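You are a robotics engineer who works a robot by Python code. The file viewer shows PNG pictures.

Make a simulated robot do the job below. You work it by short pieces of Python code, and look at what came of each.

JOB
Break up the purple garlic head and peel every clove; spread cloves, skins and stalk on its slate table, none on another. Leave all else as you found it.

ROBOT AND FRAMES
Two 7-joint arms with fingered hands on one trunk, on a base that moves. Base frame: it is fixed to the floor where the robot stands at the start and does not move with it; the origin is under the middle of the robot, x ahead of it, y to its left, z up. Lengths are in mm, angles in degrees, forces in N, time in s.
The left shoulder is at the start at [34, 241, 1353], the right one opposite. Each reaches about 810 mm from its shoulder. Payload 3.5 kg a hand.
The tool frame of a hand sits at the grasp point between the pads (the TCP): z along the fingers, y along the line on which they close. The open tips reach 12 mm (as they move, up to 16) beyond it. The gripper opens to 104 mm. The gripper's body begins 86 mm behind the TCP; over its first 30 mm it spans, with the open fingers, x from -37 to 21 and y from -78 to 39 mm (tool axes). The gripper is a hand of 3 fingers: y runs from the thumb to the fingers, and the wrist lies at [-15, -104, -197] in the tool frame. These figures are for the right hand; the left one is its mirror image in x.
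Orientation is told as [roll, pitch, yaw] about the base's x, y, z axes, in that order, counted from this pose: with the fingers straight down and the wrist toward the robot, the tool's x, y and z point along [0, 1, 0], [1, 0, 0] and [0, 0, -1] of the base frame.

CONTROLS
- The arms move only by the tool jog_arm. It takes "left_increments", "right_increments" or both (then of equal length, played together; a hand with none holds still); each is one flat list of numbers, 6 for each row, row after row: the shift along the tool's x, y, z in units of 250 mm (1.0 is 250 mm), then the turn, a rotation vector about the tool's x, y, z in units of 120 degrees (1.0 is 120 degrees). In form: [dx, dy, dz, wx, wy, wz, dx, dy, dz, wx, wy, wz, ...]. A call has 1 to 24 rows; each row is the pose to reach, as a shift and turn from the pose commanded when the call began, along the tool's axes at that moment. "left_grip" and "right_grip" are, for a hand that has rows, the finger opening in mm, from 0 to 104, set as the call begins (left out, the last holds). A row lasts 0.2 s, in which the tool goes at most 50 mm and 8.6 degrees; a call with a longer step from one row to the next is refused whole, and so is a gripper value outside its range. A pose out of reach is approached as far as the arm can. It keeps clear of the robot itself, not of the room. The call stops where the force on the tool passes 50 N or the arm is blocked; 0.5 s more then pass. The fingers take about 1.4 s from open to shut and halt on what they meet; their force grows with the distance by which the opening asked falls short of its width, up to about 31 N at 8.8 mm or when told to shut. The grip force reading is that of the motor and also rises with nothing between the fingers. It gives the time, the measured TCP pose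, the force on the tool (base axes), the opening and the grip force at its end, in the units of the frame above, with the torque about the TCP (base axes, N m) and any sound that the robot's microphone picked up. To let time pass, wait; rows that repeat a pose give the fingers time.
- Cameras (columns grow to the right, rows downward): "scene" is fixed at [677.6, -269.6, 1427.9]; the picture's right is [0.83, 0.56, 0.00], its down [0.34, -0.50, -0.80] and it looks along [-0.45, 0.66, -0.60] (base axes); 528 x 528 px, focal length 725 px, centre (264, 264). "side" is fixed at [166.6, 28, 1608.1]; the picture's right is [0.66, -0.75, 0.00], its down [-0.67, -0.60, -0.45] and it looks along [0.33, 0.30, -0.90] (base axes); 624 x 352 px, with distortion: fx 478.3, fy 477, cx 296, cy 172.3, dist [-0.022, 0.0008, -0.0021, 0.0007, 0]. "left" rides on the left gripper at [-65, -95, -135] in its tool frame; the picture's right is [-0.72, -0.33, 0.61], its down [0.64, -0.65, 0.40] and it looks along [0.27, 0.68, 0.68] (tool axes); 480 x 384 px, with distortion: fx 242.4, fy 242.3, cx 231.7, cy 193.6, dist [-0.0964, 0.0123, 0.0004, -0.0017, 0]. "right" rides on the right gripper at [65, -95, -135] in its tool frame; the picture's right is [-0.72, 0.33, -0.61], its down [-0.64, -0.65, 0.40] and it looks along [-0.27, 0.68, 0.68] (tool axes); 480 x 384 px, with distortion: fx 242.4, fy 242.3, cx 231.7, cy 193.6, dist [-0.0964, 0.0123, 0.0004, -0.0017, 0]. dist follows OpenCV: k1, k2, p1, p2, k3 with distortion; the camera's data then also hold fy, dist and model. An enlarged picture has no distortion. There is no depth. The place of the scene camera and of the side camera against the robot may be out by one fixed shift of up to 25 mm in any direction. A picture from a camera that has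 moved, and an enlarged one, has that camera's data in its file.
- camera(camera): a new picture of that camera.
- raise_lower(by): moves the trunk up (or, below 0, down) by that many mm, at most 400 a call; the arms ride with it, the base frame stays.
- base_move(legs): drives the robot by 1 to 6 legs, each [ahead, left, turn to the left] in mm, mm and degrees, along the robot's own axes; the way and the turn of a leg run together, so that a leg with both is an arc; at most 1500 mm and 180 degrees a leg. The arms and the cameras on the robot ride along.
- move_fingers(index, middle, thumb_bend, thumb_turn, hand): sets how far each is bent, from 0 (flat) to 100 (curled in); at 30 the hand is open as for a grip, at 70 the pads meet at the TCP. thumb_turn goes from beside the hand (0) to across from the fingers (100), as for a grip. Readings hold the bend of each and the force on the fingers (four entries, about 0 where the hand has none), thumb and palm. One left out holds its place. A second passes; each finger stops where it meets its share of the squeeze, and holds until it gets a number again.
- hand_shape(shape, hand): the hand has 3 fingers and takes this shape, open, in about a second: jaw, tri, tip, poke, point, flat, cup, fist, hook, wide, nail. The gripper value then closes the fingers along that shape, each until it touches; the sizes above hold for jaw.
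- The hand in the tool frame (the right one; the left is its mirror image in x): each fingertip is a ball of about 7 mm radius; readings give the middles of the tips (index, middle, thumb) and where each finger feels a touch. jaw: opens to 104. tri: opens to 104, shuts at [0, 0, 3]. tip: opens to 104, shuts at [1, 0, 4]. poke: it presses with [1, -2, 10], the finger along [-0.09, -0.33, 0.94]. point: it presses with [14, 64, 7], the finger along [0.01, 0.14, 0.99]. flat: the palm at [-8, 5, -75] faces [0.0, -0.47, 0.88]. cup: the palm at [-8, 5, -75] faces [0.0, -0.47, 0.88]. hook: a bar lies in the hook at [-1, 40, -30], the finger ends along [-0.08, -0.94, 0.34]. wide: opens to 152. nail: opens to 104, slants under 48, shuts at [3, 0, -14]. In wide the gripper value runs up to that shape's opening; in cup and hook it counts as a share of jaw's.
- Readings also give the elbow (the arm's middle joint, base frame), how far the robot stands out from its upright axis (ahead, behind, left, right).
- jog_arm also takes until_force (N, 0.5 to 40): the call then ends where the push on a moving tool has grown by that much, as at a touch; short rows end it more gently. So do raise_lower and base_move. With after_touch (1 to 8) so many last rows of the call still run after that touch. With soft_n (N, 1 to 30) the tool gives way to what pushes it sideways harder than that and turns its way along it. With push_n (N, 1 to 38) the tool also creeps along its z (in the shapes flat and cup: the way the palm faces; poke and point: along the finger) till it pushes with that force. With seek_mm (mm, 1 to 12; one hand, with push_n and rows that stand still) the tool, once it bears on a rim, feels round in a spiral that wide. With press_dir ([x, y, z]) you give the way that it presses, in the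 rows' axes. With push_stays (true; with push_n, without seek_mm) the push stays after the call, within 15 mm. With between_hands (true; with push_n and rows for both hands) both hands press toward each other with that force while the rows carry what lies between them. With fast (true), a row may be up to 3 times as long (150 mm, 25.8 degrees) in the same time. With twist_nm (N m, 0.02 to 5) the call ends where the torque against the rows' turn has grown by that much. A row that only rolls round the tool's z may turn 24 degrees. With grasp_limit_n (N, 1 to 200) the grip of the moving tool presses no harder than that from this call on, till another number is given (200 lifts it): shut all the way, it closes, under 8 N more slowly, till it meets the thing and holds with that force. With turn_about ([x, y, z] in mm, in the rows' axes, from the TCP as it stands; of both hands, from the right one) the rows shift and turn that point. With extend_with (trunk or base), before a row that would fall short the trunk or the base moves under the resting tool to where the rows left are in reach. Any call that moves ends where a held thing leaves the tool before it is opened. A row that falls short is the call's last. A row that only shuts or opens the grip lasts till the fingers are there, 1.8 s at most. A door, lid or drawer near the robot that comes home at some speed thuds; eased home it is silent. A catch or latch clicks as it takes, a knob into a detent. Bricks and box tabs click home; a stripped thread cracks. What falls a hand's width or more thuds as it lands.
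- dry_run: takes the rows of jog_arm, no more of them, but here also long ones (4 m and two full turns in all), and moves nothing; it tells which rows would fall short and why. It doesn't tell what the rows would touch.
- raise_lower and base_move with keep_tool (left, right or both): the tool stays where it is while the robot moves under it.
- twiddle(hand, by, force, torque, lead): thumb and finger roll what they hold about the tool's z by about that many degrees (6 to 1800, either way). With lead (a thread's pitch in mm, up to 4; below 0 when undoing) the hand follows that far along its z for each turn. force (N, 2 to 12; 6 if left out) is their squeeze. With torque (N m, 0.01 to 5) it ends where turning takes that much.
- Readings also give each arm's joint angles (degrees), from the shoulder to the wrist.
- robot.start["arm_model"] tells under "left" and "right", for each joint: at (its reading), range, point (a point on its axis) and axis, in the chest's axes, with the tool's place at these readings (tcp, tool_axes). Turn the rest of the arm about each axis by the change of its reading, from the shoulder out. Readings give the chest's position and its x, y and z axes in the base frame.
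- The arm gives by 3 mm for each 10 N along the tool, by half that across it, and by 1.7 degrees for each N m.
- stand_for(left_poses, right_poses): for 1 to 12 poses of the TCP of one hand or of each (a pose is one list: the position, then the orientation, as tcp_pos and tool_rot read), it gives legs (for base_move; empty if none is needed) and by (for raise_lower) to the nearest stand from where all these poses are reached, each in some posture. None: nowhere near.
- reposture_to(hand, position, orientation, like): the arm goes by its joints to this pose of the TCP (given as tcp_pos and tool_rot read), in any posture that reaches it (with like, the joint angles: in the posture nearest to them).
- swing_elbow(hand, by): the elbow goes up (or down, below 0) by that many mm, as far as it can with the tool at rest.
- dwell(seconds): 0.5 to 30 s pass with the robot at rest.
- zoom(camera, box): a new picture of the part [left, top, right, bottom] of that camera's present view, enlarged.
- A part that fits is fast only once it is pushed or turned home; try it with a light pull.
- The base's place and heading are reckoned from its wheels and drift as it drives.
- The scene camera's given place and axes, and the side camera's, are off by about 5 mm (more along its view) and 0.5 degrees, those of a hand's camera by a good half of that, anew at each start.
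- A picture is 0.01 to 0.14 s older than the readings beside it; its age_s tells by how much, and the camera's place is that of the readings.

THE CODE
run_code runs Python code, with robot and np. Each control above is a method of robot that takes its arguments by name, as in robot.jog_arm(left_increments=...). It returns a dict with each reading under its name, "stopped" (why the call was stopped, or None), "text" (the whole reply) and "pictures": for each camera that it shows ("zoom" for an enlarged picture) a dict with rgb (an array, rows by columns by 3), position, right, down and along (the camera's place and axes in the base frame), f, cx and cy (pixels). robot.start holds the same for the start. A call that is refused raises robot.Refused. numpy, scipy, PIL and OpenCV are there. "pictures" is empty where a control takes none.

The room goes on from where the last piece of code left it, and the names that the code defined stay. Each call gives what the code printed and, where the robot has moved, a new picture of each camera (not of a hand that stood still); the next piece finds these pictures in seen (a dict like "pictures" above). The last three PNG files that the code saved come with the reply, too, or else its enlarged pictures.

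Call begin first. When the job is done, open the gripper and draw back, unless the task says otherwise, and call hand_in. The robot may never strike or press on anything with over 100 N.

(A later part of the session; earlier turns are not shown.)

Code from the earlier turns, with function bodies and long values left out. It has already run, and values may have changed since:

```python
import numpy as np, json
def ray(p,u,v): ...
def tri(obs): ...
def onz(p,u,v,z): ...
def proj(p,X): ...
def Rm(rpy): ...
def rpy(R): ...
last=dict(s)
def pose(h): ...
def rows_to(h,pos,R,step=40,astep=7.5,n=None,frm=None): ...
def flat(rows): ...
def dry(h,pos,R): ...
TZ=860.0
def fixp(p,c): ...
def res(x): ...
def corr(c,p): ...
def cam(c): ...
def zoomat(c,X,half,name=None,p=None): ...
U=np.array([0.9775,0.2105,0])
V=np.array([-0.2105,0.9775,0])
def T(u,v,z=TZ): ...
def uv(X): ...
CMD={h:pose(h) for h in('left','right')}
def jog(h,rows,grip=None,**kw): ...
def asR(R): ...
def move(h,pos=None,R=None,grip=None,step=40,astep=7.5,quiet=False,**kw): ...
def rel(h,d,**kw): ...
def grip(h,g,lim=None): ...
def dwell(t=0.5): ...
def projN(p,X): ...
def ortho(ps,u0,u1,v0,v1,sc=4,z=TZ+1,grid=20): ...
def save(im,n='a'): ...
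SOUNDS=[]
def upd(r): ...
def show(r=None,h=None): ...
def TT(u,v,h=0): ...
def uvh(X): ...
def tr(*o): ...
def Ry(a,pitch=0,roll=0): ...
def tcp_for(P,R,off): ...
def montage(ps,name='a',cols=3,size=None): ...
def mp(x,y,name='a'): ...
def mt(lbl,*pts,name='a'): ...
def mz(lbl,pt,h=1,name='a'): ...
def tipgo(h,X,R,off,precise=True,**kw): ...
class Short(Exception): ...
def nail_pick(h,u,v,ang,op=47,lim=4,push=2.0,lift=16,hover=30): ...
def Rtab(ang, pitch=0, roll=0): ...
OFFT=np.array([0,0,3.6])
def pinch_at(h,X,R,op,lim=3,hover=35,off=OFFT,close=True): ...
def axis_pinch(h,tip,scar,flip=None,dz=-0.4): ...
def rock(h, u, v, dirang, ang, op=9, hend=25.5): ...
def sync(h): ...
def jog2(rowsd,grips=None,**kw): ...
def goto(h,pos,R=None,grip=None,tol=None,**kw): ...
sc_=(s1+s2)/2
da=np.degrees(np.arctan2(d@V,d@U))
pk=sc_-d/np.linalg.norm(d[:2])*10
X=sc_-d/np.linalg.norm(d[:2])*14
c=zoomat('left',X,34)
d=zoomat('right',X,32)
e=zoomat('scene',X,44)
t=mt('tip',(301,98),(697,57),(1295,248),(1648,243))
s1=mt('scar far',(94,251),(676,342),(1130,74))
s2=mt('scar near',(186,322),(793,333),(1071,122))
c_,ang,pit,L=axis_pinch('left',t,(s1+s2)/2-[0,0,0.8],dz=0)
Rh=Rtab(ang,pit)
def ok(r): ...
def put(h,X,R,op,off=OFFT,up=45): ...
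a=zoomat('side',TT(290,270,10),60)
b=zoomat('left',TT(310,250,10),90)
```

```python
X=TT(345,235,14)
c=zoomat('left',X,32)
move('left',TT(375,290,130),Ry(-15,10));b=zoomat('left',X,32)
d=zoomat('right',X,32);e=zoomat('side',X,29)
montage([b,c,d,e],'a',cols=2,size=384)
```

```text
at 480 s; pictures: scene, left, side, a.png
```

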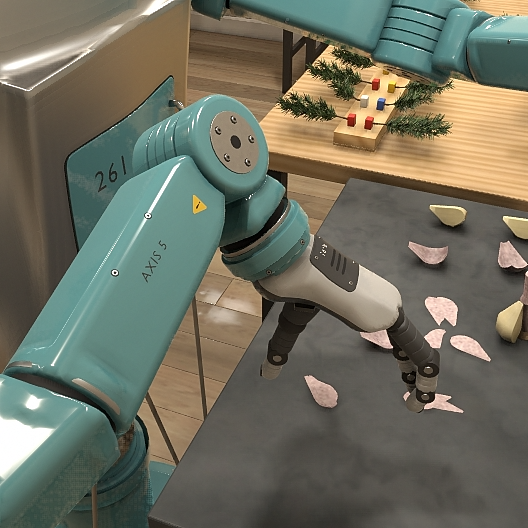

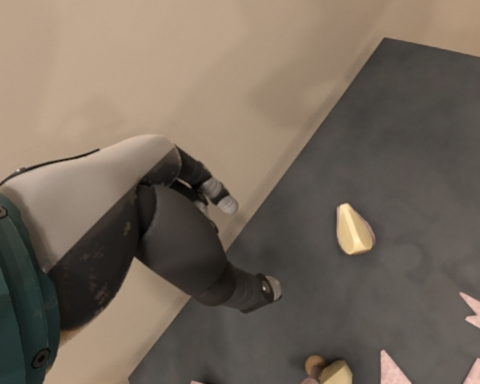

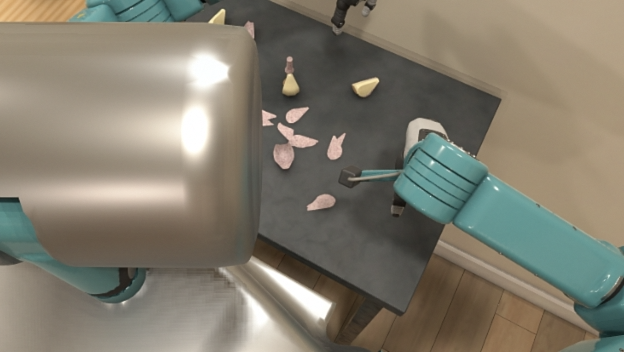

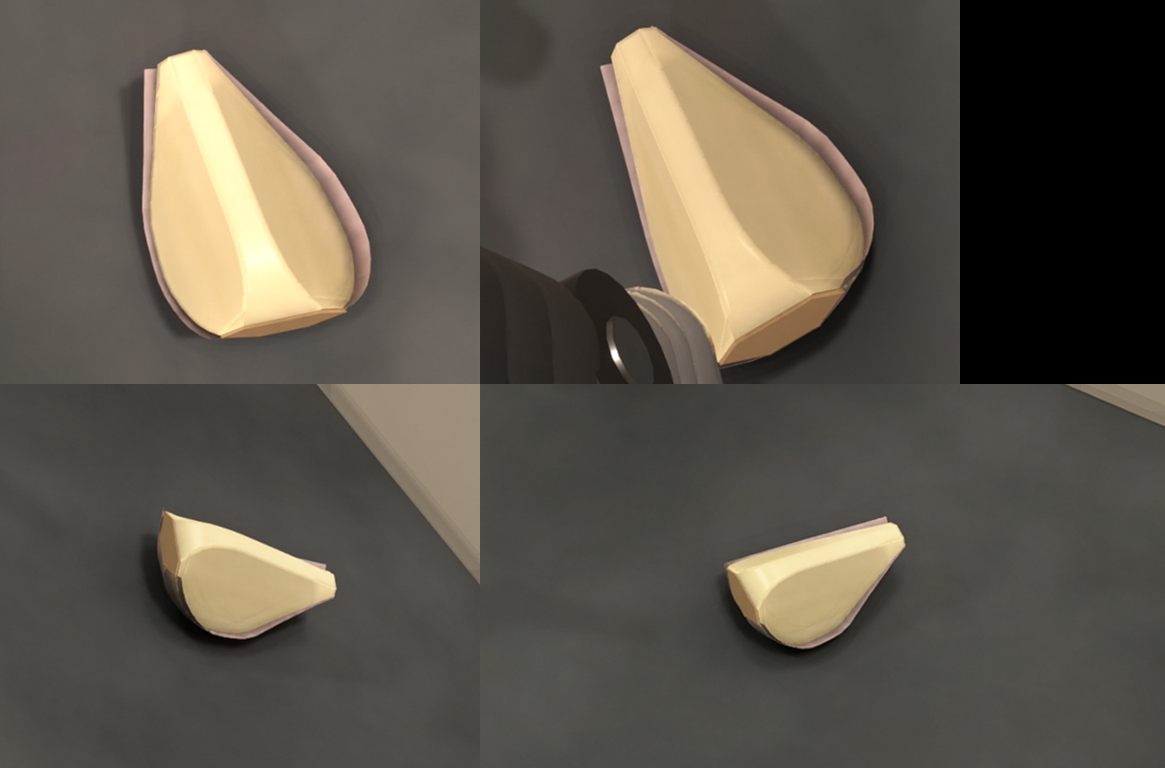

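```python
t=mt('tip',(181,53),(631,34),(336,584),(901,531))
s1=mt('scar far',(221,336),(721,361),(165,513),(729,568))
s2=mt('scar near',(346,310),(843,289),(177,576),(758,623))
c_,ang,pit,L=axis_pinch('left',t,(s1+s2)/2-[0,0,0.3],dz=0.3)
Rh=Rtab(ang+1,pit)
move('left',c_+[0,0,80],Rh)
pinch_at('left',c_,Rh,62)
if last['left_opening']>43:
    ok(rel('left',[0,0,26],step=4));show(h='left')
X=c_+[0,0,12];a=zoomat('left',X,55);d=zoomat('right',X,32);e=zoomat('side',X,29);montage([a,d,e],'a',size=384)
```

```text
tip [363.7 219.5  23.4] [0.5, 0.9, 0.2, 0.5]
scar far [329.6 257.   21.2] [0.4, 0.9, 0.2, 0.4]
scar near [317.7 241.2  20.2] [0.3, 0.8, 0.2, 0.9]
centre [343.68 234.27  22.18] L 49.9 ang -36.4 pitch -3.5
left uvz [345.4 234.8  25.6] rot [0.0, -3.6, -23.0] F [0.1, 0.2, 0.4] open 62.4 gf 0.0 ff [0.0, 0.0, 0.1, 0.1, 0.0, 0.0] tips [[0.3, 37.8, 4.2], [9.4, -3.4, -47.4], [0.3, -38.4, 2.5]]
left uvz [345.2 234.7  25.6] rot [0.0, -3.6, -23.1] F [-0.2, 0.3, 0.0] open 45.4 gf 2.5 ff [3.1, 0.0, 0.1, 0.0, 3.1, 0.0] tips [[0.4, 27.8, 3.3], [9.6, -4.3, -52.1], [-0.6, -33.3, 2.9]]
left uvz [344.1 233.8  52.5] rot [0.0, -3.6, -23.1] F [0.2, -0.7, 1.2] open 45.4 gf 2.9 ff [3.1, 0.0, 0.0, 0.1, 3.2, 0.0] tips [[0.4, 27.8, 3.3], [9.6, -4.3, -52.1], [-0.6, -33.3, 2.9]]
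at 487 s; pictures: scene, left, side, a.png
```

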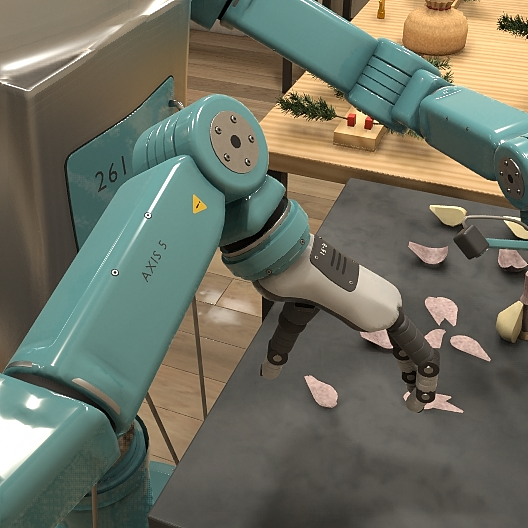

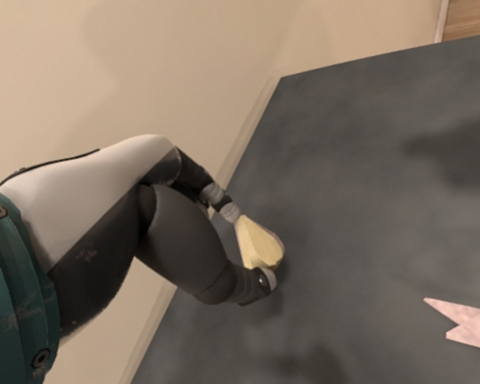

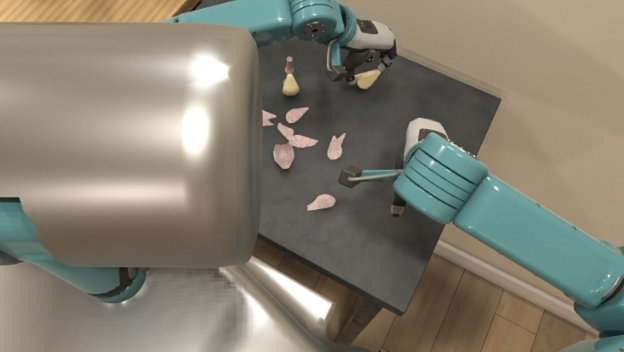

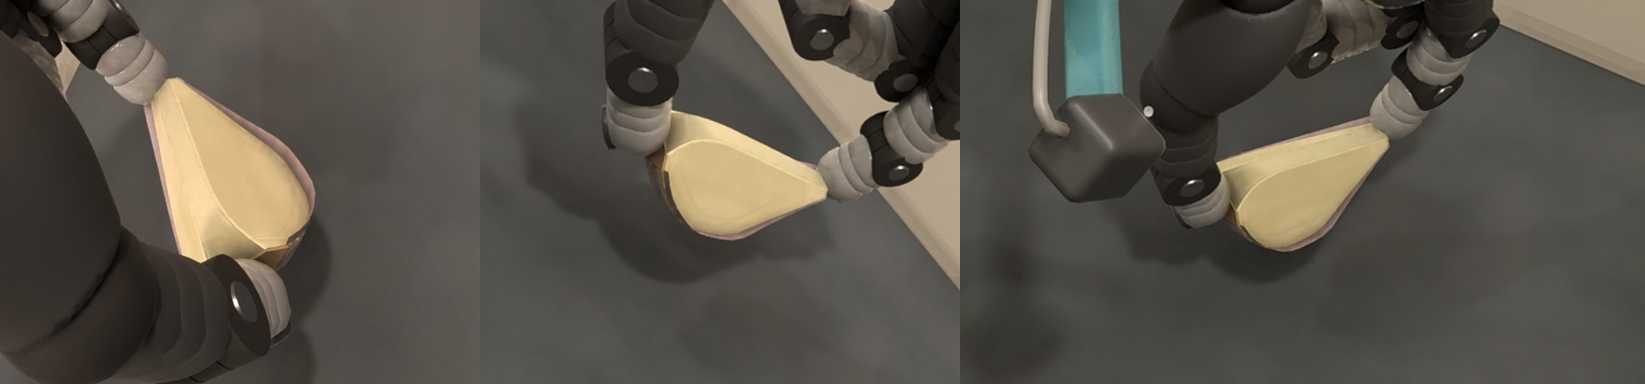

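```python
ok(rel('left',[0,0,-24],step=4))
grip('left',0,10);dwell();show(h='left')
for i in range(10):
    n=len(SOUNDS)
    r=rel('left',[0,0,-1.0],step=1.2);dwell(0.5);print(round(pose('left')[0][2]-TZ,1),last['left_wrist_force'],last['left_opening'],last['left_finger forces'])
    if len(SOUNDS)>n or r['stopped'] or last['left_wrist_force'][2]>9: break
if len(SOUNDS)>n:
    r=rel('left',[0,0,32],step=5);show(h='left')
X=c_+[0,0,12];a=zoomat('left',X,55);d=zoomat('right',X,32);e=zoomat('side',X,29);montage([a,d,e],'a',size=384)
```

```text
left uvz [344.4 235.   29.1] rot [0.0, -3.6, -23.1] F [0.0, -0.2, -0.5] open 22.2 gf 0.1 ff [0.2, 0.0, 0.0, 0.1, 0.0, 0.0] tips [[-1.4, 16.5, 4.0], [8.7, -3.6, -50.1], [-0.4, -19.0, 2.5]]
STOP left stopped in row 1 (left hand): the held thing left the tool; the commanded pose is now the measured one
28.8 [-0.7, 0.8, 0.7] 12.2 [0.6, 0.0, 0.1, 0.0, 0.6, 0.0]
at 491 s; pictures: scene, left, side, a.png
```

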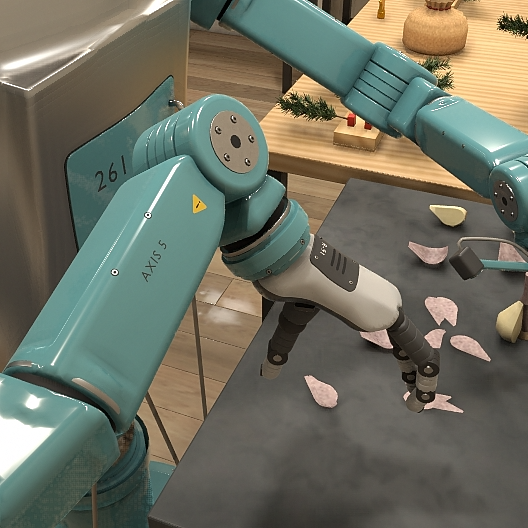

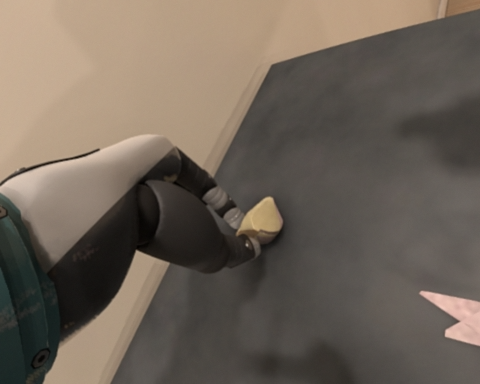

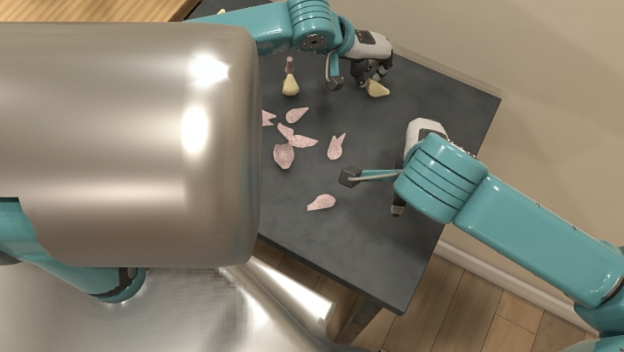

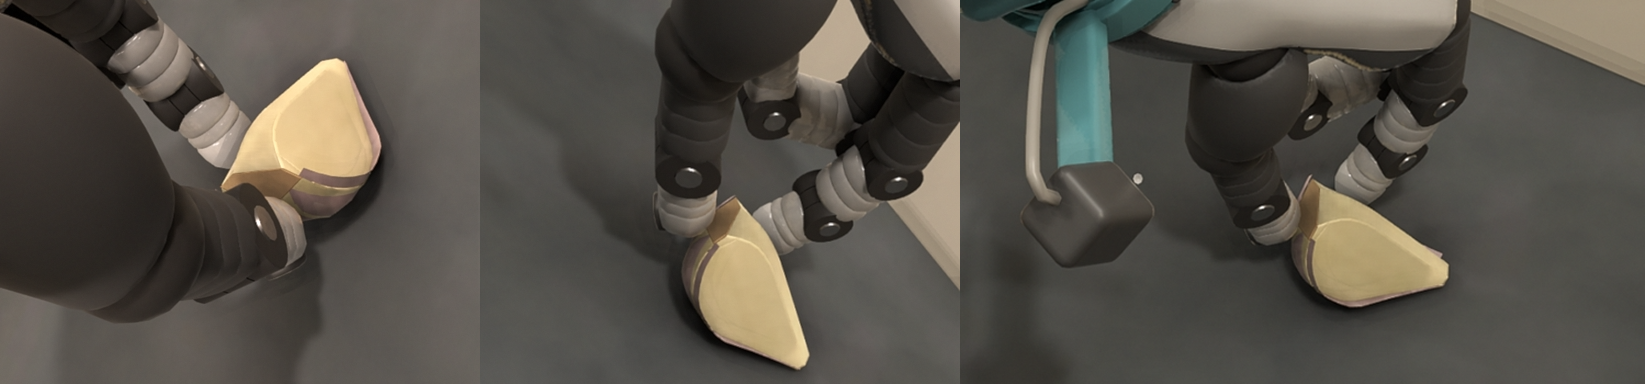

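```python
grip('left',40);rel('left',[0,0,70],step=10)
X=TT(335,215,14)
c=zoomat('left',X,34)
move('left',TT(375,280,130),Ry(-15,10));b=zoomat('left',X,32)
d=zoomat('right',X,32);e=zoomat('side',X,29)
montage([b,c,d,e],'a',cols=2,size=384)
```

```text
at 496 s; pictures: scene, left, side, a.png
```

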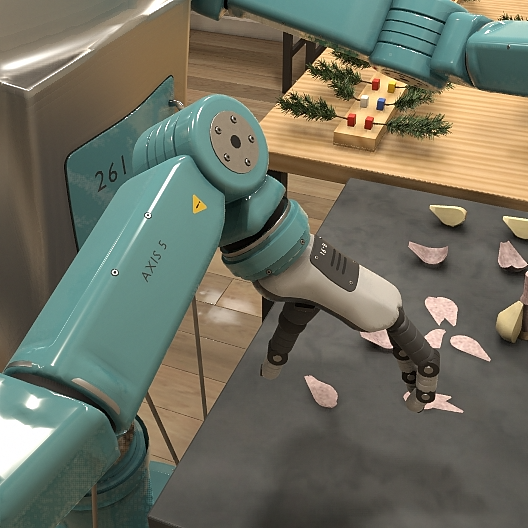

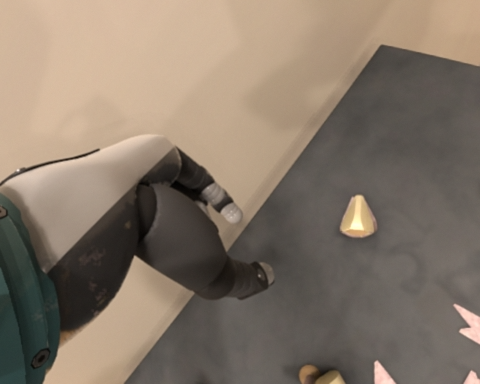

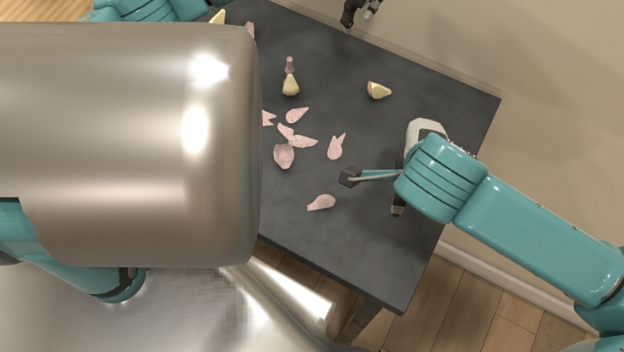

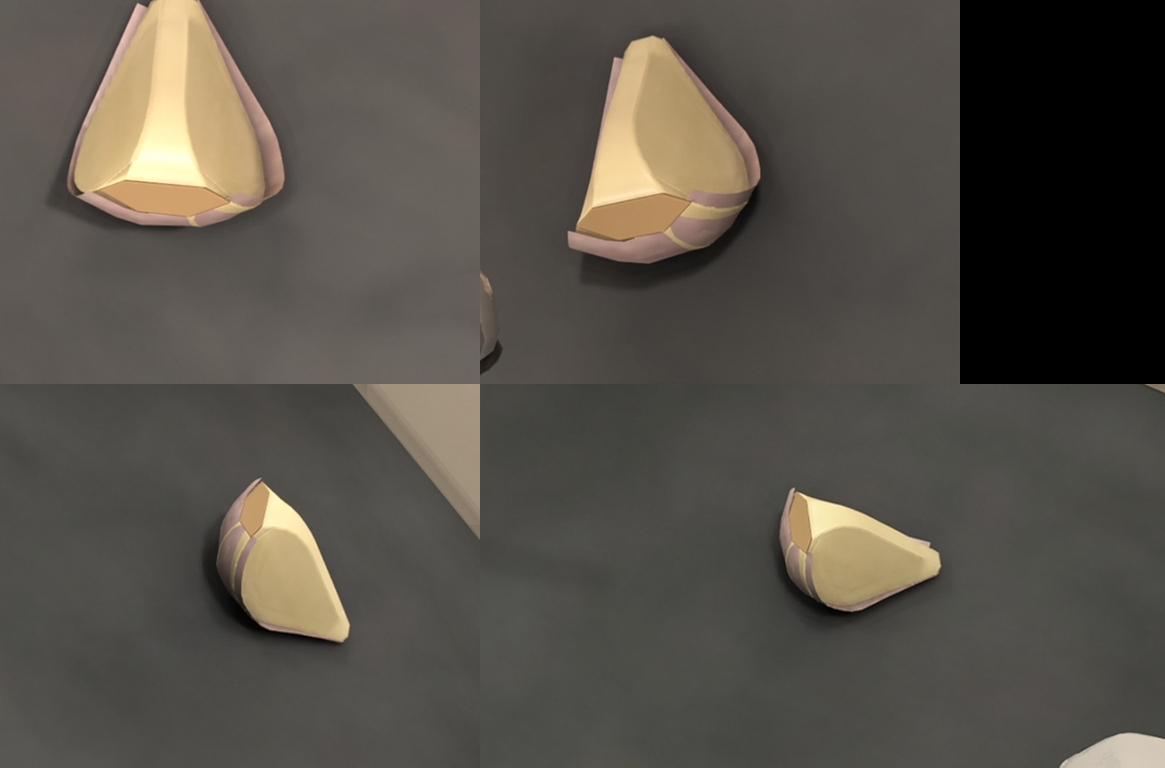

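```python
t=mt('tip',(643,38),(346,634),(940,564))
s1=mt('scar far',(92,192),(578,231),(266,482),(797,493))
s2=mt('scar near',(231,199),(690,202),(251,535),(807,553))
sc_=(s1+s2)/2;d=sc_-t;da=np.degrees(np.arctan2(d@V,d@U));print(da,uvh(sc_))
dn=d*[1,1,0]/np.linalg.norm(d[:2]);pk=sc_-dn*10;print(uvh(pk))
R_=Rtab(da-90);u_,v_=uv(pk)
move('left',tcp_for(TT(u_,v_,75)-dn*6,R_,OFFT),R_,grip=9,grasp_limit_n=30);dwell(0.8)
goto('left',tcp_for(TT(u_,v_,38)-dn*6,R_,OFFT),R_,step=10)
r=move('left',tcp_for(TT(u_,v_,25.5)+dn*5,R_,OFFT),R_,step=1.5,until_force=4);show(h='left')
n=len(SOUNDS)
for i in range(12):
    r=rel('left',[0,0,-1.0],step=1.2);dwell(0.5);print(round(pose('left')[0][2]-TZ,1),last['left_wrist_force'],last['left_opening'],last['left_finger forces'])
    if len(SOUNDS)>n or r['stopped'] or last['left_wrist_force'][2]>12: break
X=pk*[1,1,0]+[0,0,TZ+14]
rel('left',[0,0,14],step=2);rel('left',[0,0,50],step=10)
c=zoomat('left',X,34)
move('left',TT(375,285,130),Ry(-15,10),grip=62);b=zoomat('left',X,34)
d=zoomat('right',X,32);e=zoomat('side',X,29)
montage([b,c,d,e],'a',cols=2,size=384)
```

```text
tip [365.1 189.8   2.7] [0.5, 0.4, 0.9]
scar far [348.3 231.1  28.5] [0.6, 1.2, 1.3, 0.9]
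scar near [330.8 219.6  28.1] [1.5, 1.0, 0.5, 0.6]
125.73937294807985 [339.51 225.35  28.32]
[345.35 217.23  28.32]
left uvz [341.  222.1  27.6] rot [0.0, 0.1, 47.9] F [-0.6, -0.2, 2.7] open 9.5 gf 0.1 ff [0.7, 0.0, 0.0, 0.0, 1.6, 0.1] tips [[-0.4, 12.1, 4.5], [8.4, -4.0, -46.7], [0.2, -13.0, 2.3]]
27.7 [-1.2, -0.2, 1.6] 9.4 [1.1, 0.0, 0.0, 0.0, 1.5, 0.0]
28.0 [-0.6, -0.8, 3.8] 7.9 [1.9, 0.0, 0.0, 0.0, 2.2, 0.1]
27.8 [-1.8, -0.1, 3.5] 7.3 [2.1, 0.1, 0.0, 0.0, 4.1, 0.0]
25.6 [-2.5, 0.0, 5.4] 10.6 [3.3, 0.0, 0.0, 0.0, 4.3, 0.0]
27.0 [-1.6, -0.6, 7.3] 5.2 [3.5, 0.0, 0.1, 0.2, 5.5, 0.1]
26.3 [-1.7, -0.4, 6.3] 10.4 [4.2, 0.1, 0.0, 0.1, 5.4, 0.0]
25.8 [-1.3, 0.4, 7.2] 12.7 [6.4, 0.1, 0.0, 0.1, 6.6, 0.1]
23.9 [-2.2, 0.0, 9.4] 13.1 [7.0, 0.0, 0.1, 0.0, 7.4, 0.1]
23.9 [-2.3, 0.1, 8.5] 13.1 [7.0, 0.1, 0.0, 0.0, 7.4, 0.0]
23.6 [-1.7, -0.9, 10.6] 12.8 [7.3, 0.1, 0.0, 0.0, 8.0, 0.1]
23.4 [-1.6, 0.4, 13.9] 12.8 [8.1, 0.0, 0.0, 0.0, 8.5, 0.1]
STOP left stopped in row 3 (left hand): the held thing left the tool; the commanded pose is now the measured one
at 519 s; pictures: scene, left, side, a.png
```

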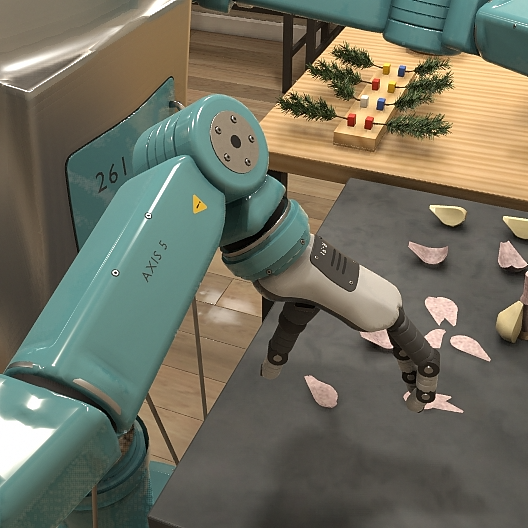

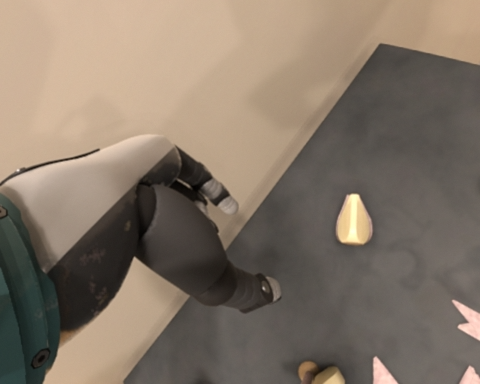

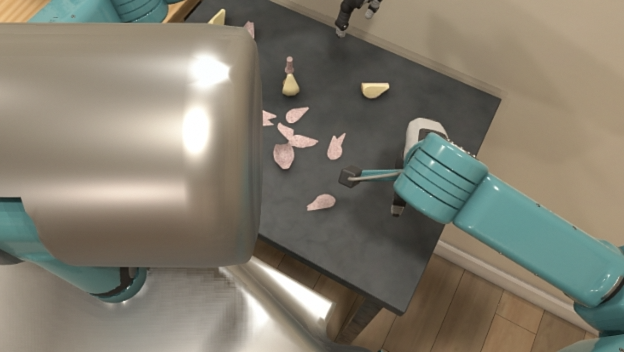

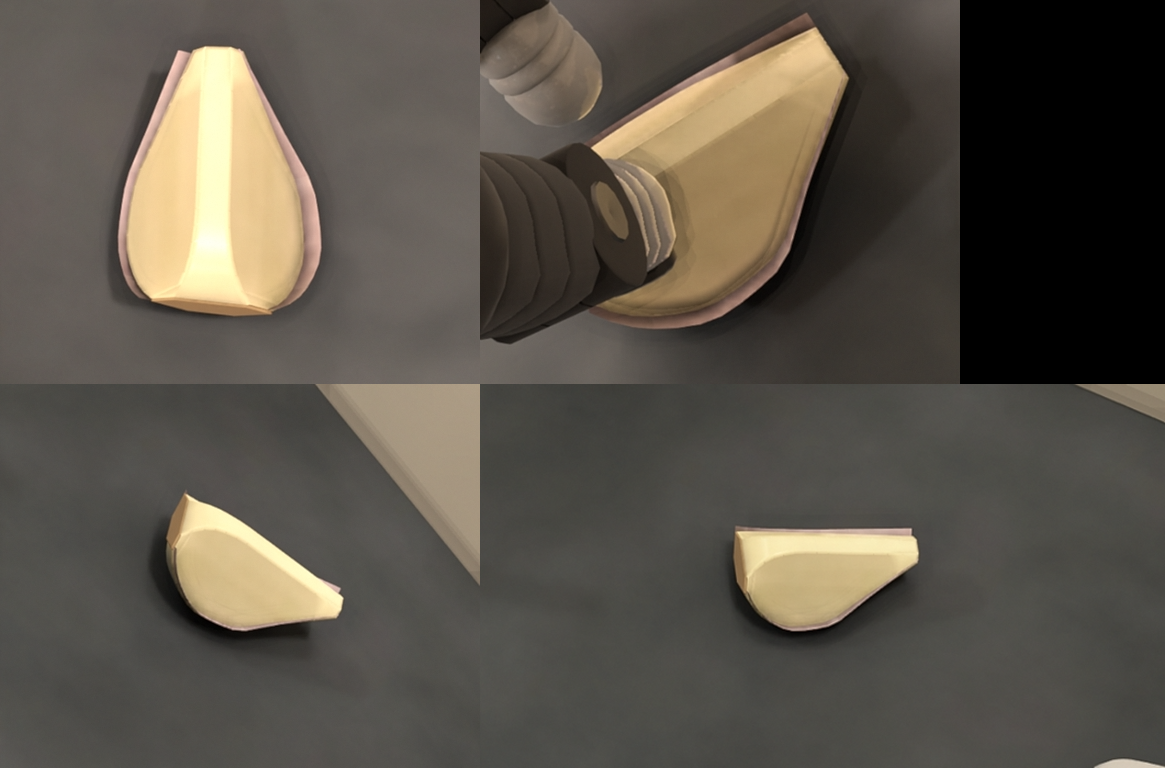

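```python
t=mt('tip',(216,47),(830,51),(342,607),(917,550))
s1=mt('scar far',(150,299),(188,495),(738,532))
s2=mt('scar near',(271,312),(174,547),(747,585))
sc_=(s1+s2)/2;d=sc_-t;da=np.degrees(np.arctan2(d@V,d@U));dn=d*[1,1,0]/np.linalg.norm(d[:2]);pk=sc_-dn*17;print(da,uvh(pk))
R_=Rtab(da-90);u_,v_=uv(pk);side=-R_[:,1]*[1,1,0]
move('left',tcp_for(TT(u_,v_,75),R_,OFFT),R_,grip=7,grasp_limit_n=30);dwell(1.0)
goto('left',tcp_for(TT(u_,v_,34),R_,OFFT),R_,step=10)
r=move('left',tcp_for(TT(u_,v_,23),R_,OFFT),R_,step=1.5);show(h='left')
n=len(SOUNDS)
for i in range(7):
    r=rel('left',side*2+[0,0,-0.6],step=2.5);dwell(0.5);print(uvh(pose('left')[0]).round(1),last['left_wrist_force'],last['left_opening'],last['left_finger forces'])
    if len(SOUNDS)>n or r['stopped'] or np.linalg.norm(last['left_wrist_force'])>20: break
X=pk*[1,1,0]+[0,0,TZ+14]
c=zoomat('left',X,45);d=zoomat('right',X,32);e=zoomat('side',X,29)
montage([c,d,e],'a',cols=3,size=384)
```

```text
tip [361.6 196.5  21.6] [0.6, 0.6, 0.5, 1.0]
scar far [342.8 243.6  20.1] [0.2, 0.5, 0.6]
scar near [326.1 232.8  20. ] [0.3, 0.6, 0.9]
123.12757142735649 [343.72 223.95  20.06]
left uvz [343.  224.9  27.3] rot [0.0, 0.2, 45.3] F [-0.6, 0.3, 2.2] open 5.6 gf 0.1 ff [0.9, 0.0, 0.0, 0.1, 1.8, 0.0] tips [[0.1, 10.8, 5.2], [9.0, -4.4, -47.1], [0.1, -12.1, 2.6]]
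[341.9 223.9  25.7] [2.0, 1.6, 3.1] 7.4 [3.1, 0.0, 0.1, 0.0, 1.3, 0.0]
[339.9 221.2  26.8] [0.7, 0.2, 2.3] 5.9 [3.3, 0.1, 0.0, 0.0, 2.1, 0.0]
[339.2 221.5  26.5] [0.8, 1.0, 4.5] 6.7 [4.4, 0.1, 0.0, 0.0, 2.3, 0.1]
[338.7 221.5  26.2] [2.2, 2.5, 4.4] 6.8 [5.2, 0.0, 0.1, 0.0, 2.7, 0.0]
   ** 531.0 heard: pop
[335.7 219.6  25.1] [1.3, 1.1, 7.5] 7.6 [6.1, 0.0, 0.0, 0.1, 4.9, 0.0]
at 532 s; pictures: scene, left, side, a.png
```

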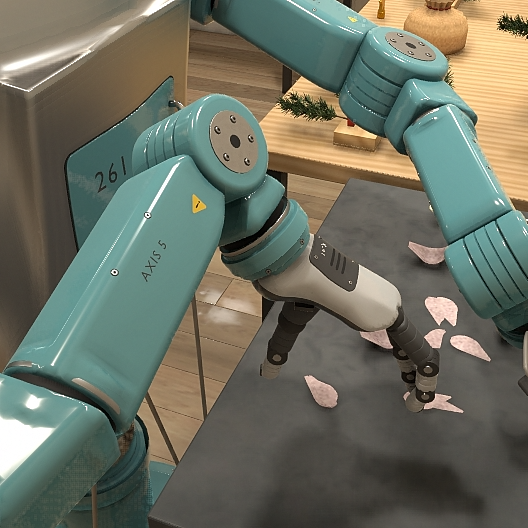

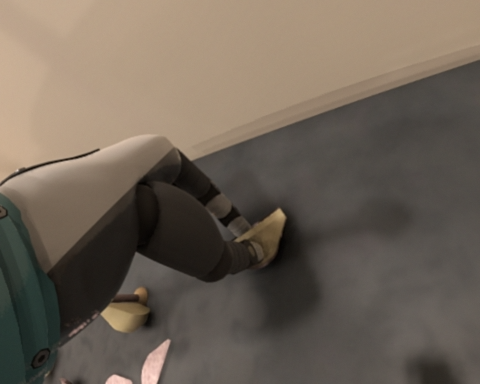

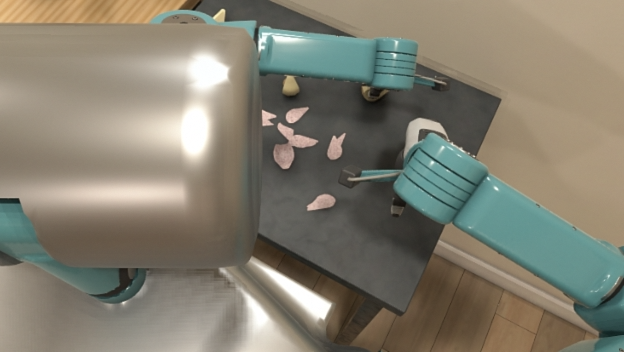

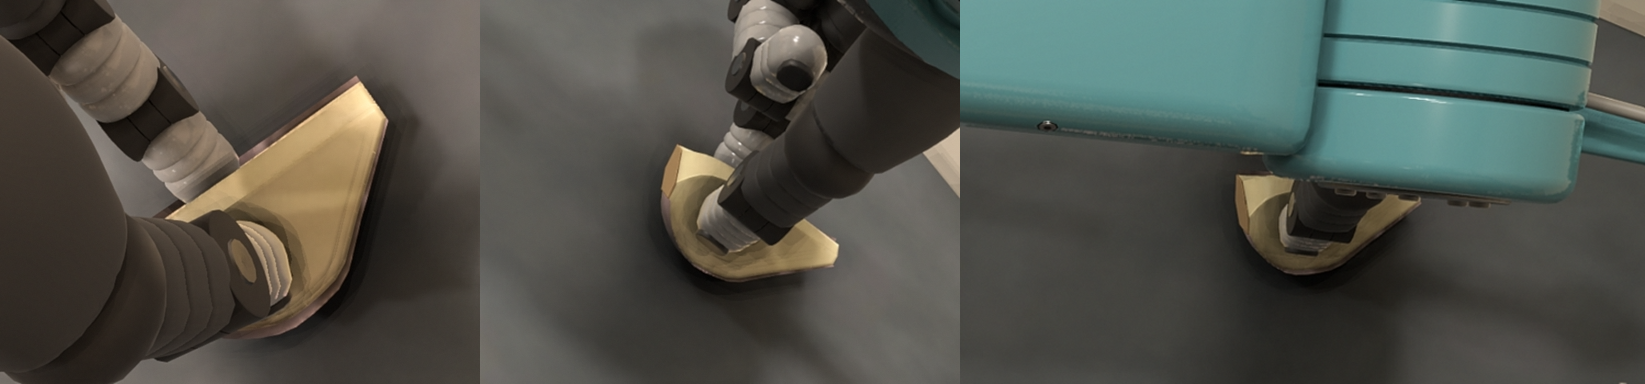

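```python
rel('left',[0,0,12],step=2,quiet=True);rel('left',[0,0,25],step=8,grip=62);rel('left',[0,0,50],step=20)
X=TT(340,213,14)
move('left',TT(345,225,95),Ry(-40));c=zoomat('left',X,34)
move('left',TT(375,285,130),Ry(-15,10));b=zoomat('left',X,34)
d=zoomat('right',X,32);e=zoomat('side',X,29)
montage([b,c,d,e],'a',cols=2,size=384)
```

```text
at 539 s; pictures: scene, left, side, a.png
```

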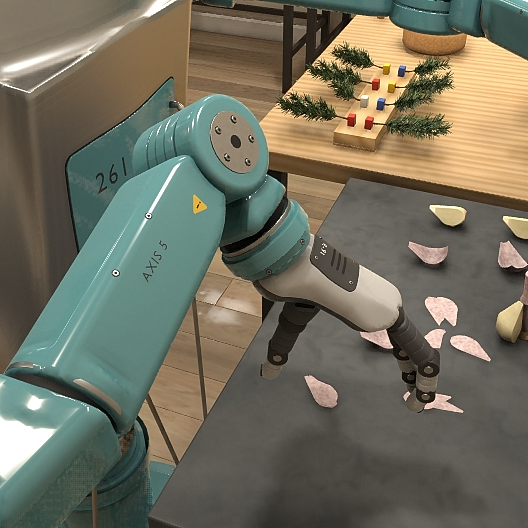

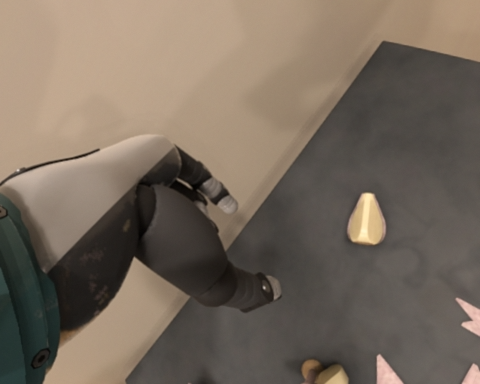

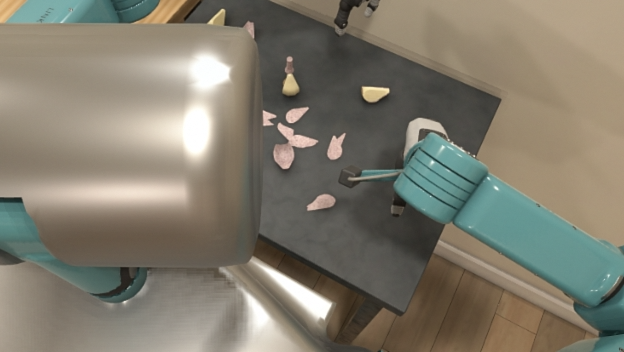

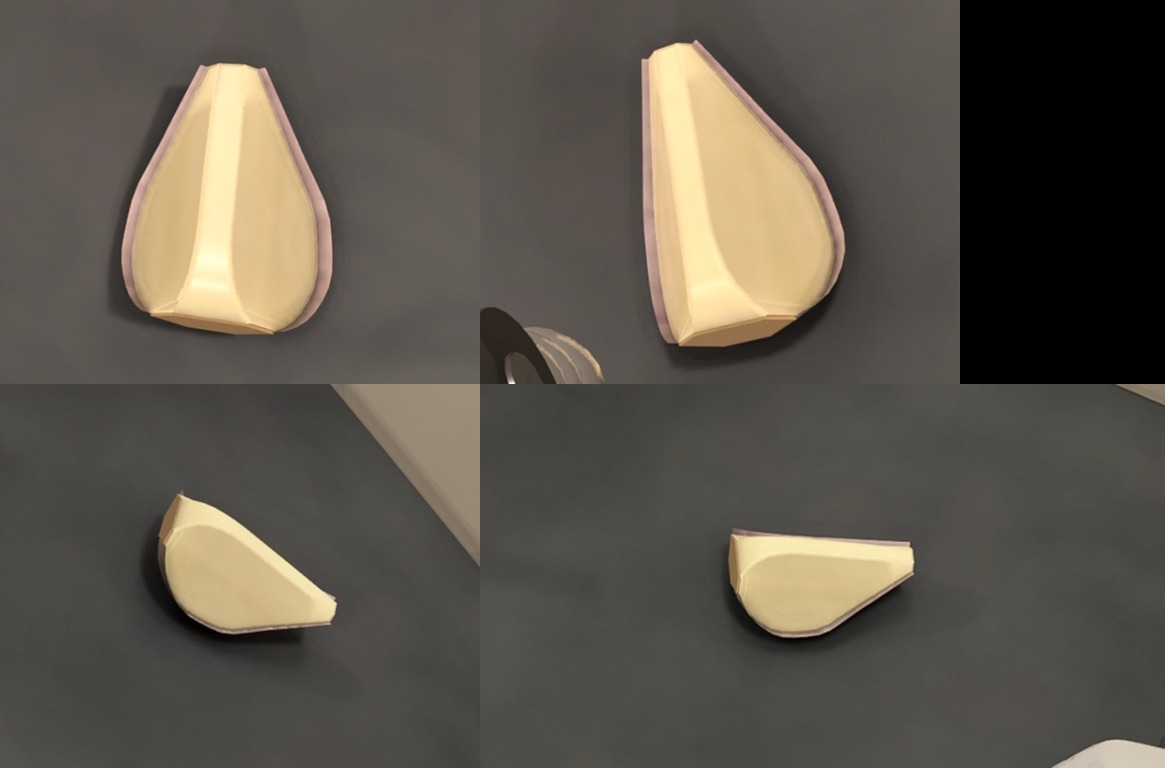

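```python
t=mt('tip',(231,65),(674,45),(335,612),(912,560))
s1=mt('scar far',(150,314),(679,345),(181,495),(733,535))
s2=mt('scar near',(274,331),(797,317),(165,545),(739,589))
c_,ang,pit,L=axis_pinch('left',t,(s1+s2)/2-[0,0,0.8],dz=0)
Rh=Rtab(ang,pit)
move('left',c_+[0,0,80],Rh)
pinch_at('left',c_,Rh,62)
if last['left_opening']>43:
    ok(rel('left',[0,0,28],step=4));show(h='left')
X=c_+[0,0,12];a=zoomat('left',X,55);d=zoomat('right',X,32);e=zoomat('side',X,29);montage([a,d,e],'a',size=384)
```

```text
tip [351.9 191.9  21.4] [1.5, 1.1, 0.9, 0.4]
scar far [335.8 240.2  19.8] [1.3, 0.4, 1.0, 0.4]
scar near [318.4 230.   20.2] [1.0, 0.6, 0.7, 0.6]
centre [339.51 213.51  20.28] L 49.8 ang -60.2 pitch -2.5
left uvz [339.1 214.8  24.6] rot [0.1, -2.4, -48.0] F [-0.4, -0.1, 0.2] open 60.1 gf 0.0 ff [0.0, 0.0, 0.1, 0.1, 0.0, 0.0] tips [[0.3, 38.6, 3.6], [8.3, -4.7, -46.9], [-0.3, -38.8, 2.3]]
left uvz [339.3 215.1  24.9] rot [0.1, -2.4, -48.0] F [-0.2, -0.2, -0.5] open 45.4 gf 2.9 ff [2.7, 0.0, 0.1, 0.0, 2.7, 0.1] tips [[-0.1, 29.7, 3.8], [8.3, -3.8, -53.1], [-0.1, -30.8, 2.7]]
left uvz [337.5 213.3  50. ] rot [0.1, -2.4, -48.0] F [-1.0, 0.3, -0.4] open 45.7 gf 3.0 ff [2.7, 0.0, 0.0, 0.0, 2.7, 0.1] tips [[-0.1, 29.7, 3.8], [8.3, -3.8, -53.1], [-0.1, -30.8, 2.7]]
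at 548 s; pictures: scene, left, side, a.png
```

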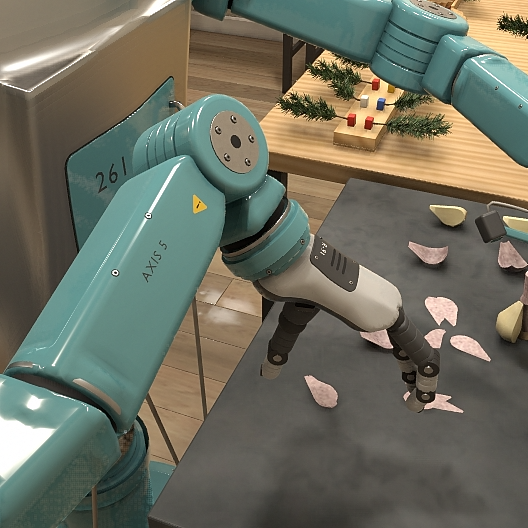

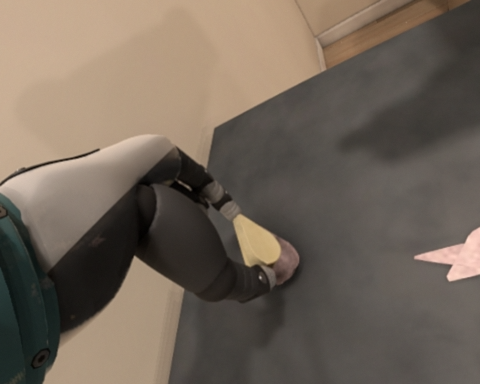

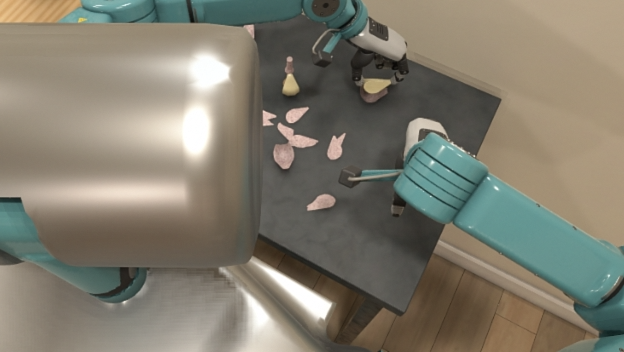

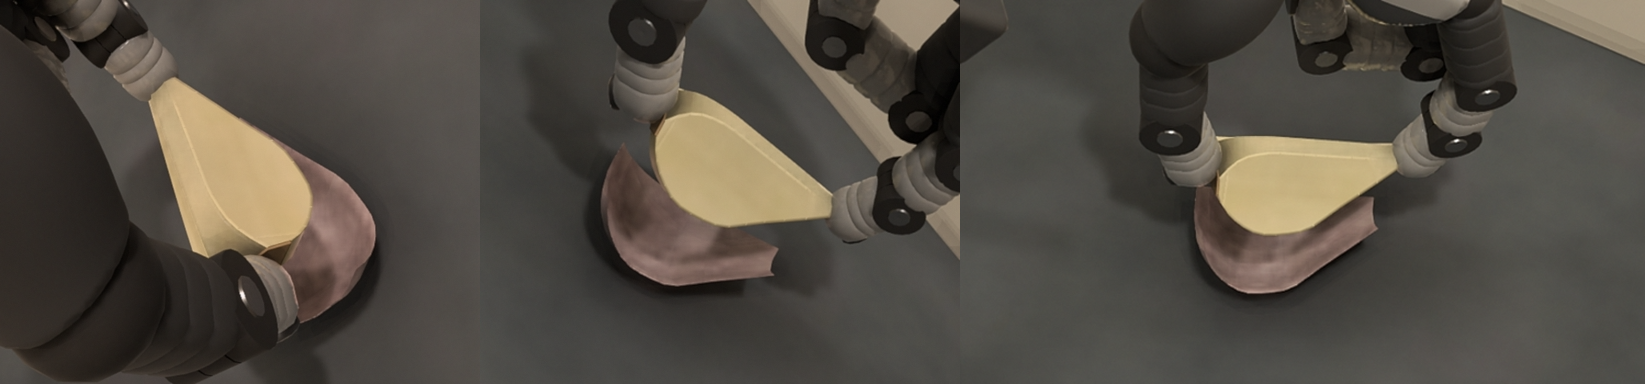

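```python
put('left',TT(368,290,19.5),Rtab(-5,pit),62,up=60)
a=zoomat('side',TT(330,290,10),45)
rel('left',[0,0,50])
move('left',TT(330,430,150),Ry(0,15));X=TT(280,362,35);b=zoomat('left',X,40)
move('left',TT(300,450,110),Ry(-35));c=zoomat('left',X,50)
d=zoomat('right',X,40)
montage([a,b,c,d],'a',cols=2,size=384)
```

```text
at 560 s; pictures: scene, left, side, a.png
```

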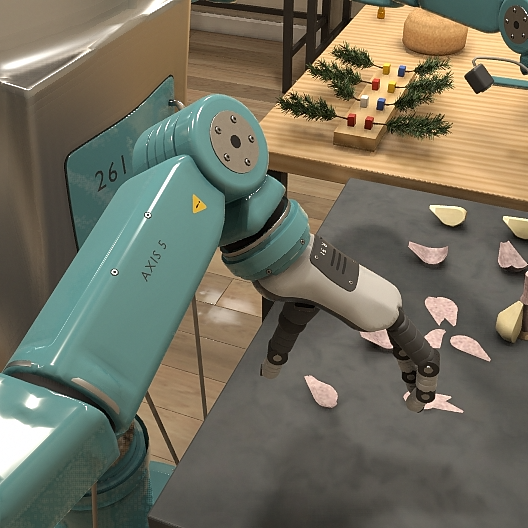

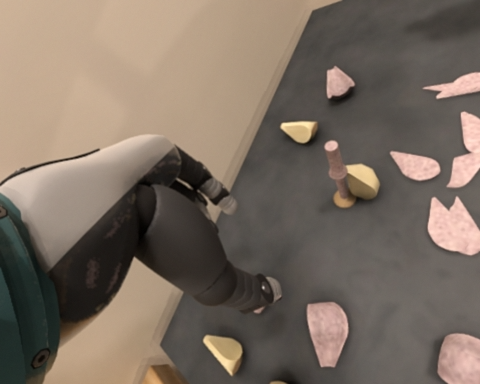

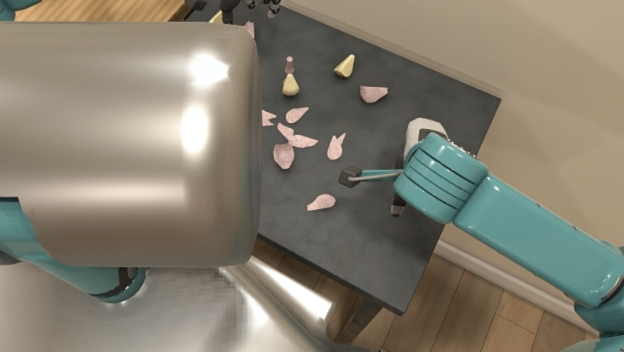

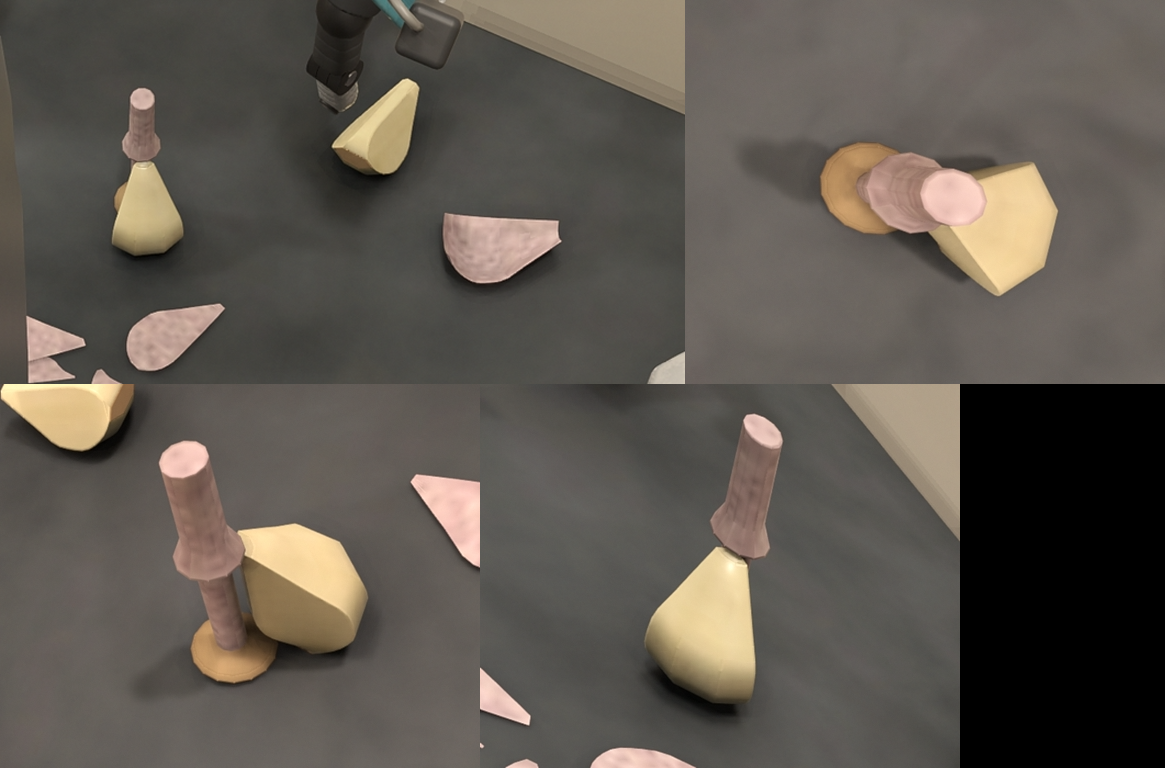

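```python
top=mt('top',(142,98),(953,197),(184,459),(762,431))
root=mt('root',(866,188),(234,650))
An=mt('A near',(113,240),(998,294),(345,610),(647,640));Af=mt('A far',(183,228),(1032,163),(296,524),(755,675))
ax=(top-root)/np.linalg.norm(top-root);print('tilt',np.degrees(np.arccos(ax[2])),np.degrees(np.arctan2(ax@V,ax@U)))
dA=(An+Af)/2-root;print('A dir',np.degrees(np.arctan2(dA@V,dA@U)))
move('left',TT(230,520,130),Ry(-45))
upd(robot.hand_shape(shape='tip',hand='right'));sync('right')
Pk=top-ax*19;Rk=Rtab(42)
move('right',TT(200,220,150),Rk,grip=36)
move('right',Pk+[0,0,70],Rk)
pinch_at('right',Pk,Rk,36,close=False,hover=45)
a=zoomat('right',Pk-[0,0,15],70);b=zoomat('left',Pk-[0,0,15],50);c=zoomat('side',Pk,32);montage([a,b,c],'a',size=384)
```

```text
top [273.7 360.4  91.5] [0.7, 0.6, 0.3, 0.6]
root [285.2 369.8   1.7] [0.1, 0.1]
A near [252.7 362.3  19.3] [1.5, 1.6, 3.2, 1.7]
A far [271. 339.  24.] [1.5, 1.0, 1.2, 0.9]
tilt 9.359423493090615 -140.5722788522341
A dir -140.54837725657586
right uvz [278.9 361.7  76.7] rot [0.0, -0.1, 53.9] F [0.3, 0.0, 0.5] open 34.1 gf 0.0 ff [0.0, 0.1, 0.0, 0.1, 0.1, 0.0] tips [[0.1, 25.2, 4.8], [-9.1, -3.7, -47.2], [0.3, -25.9, 2.9]]
at 568 s; pictures: scene, right, left, side, a.png
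```

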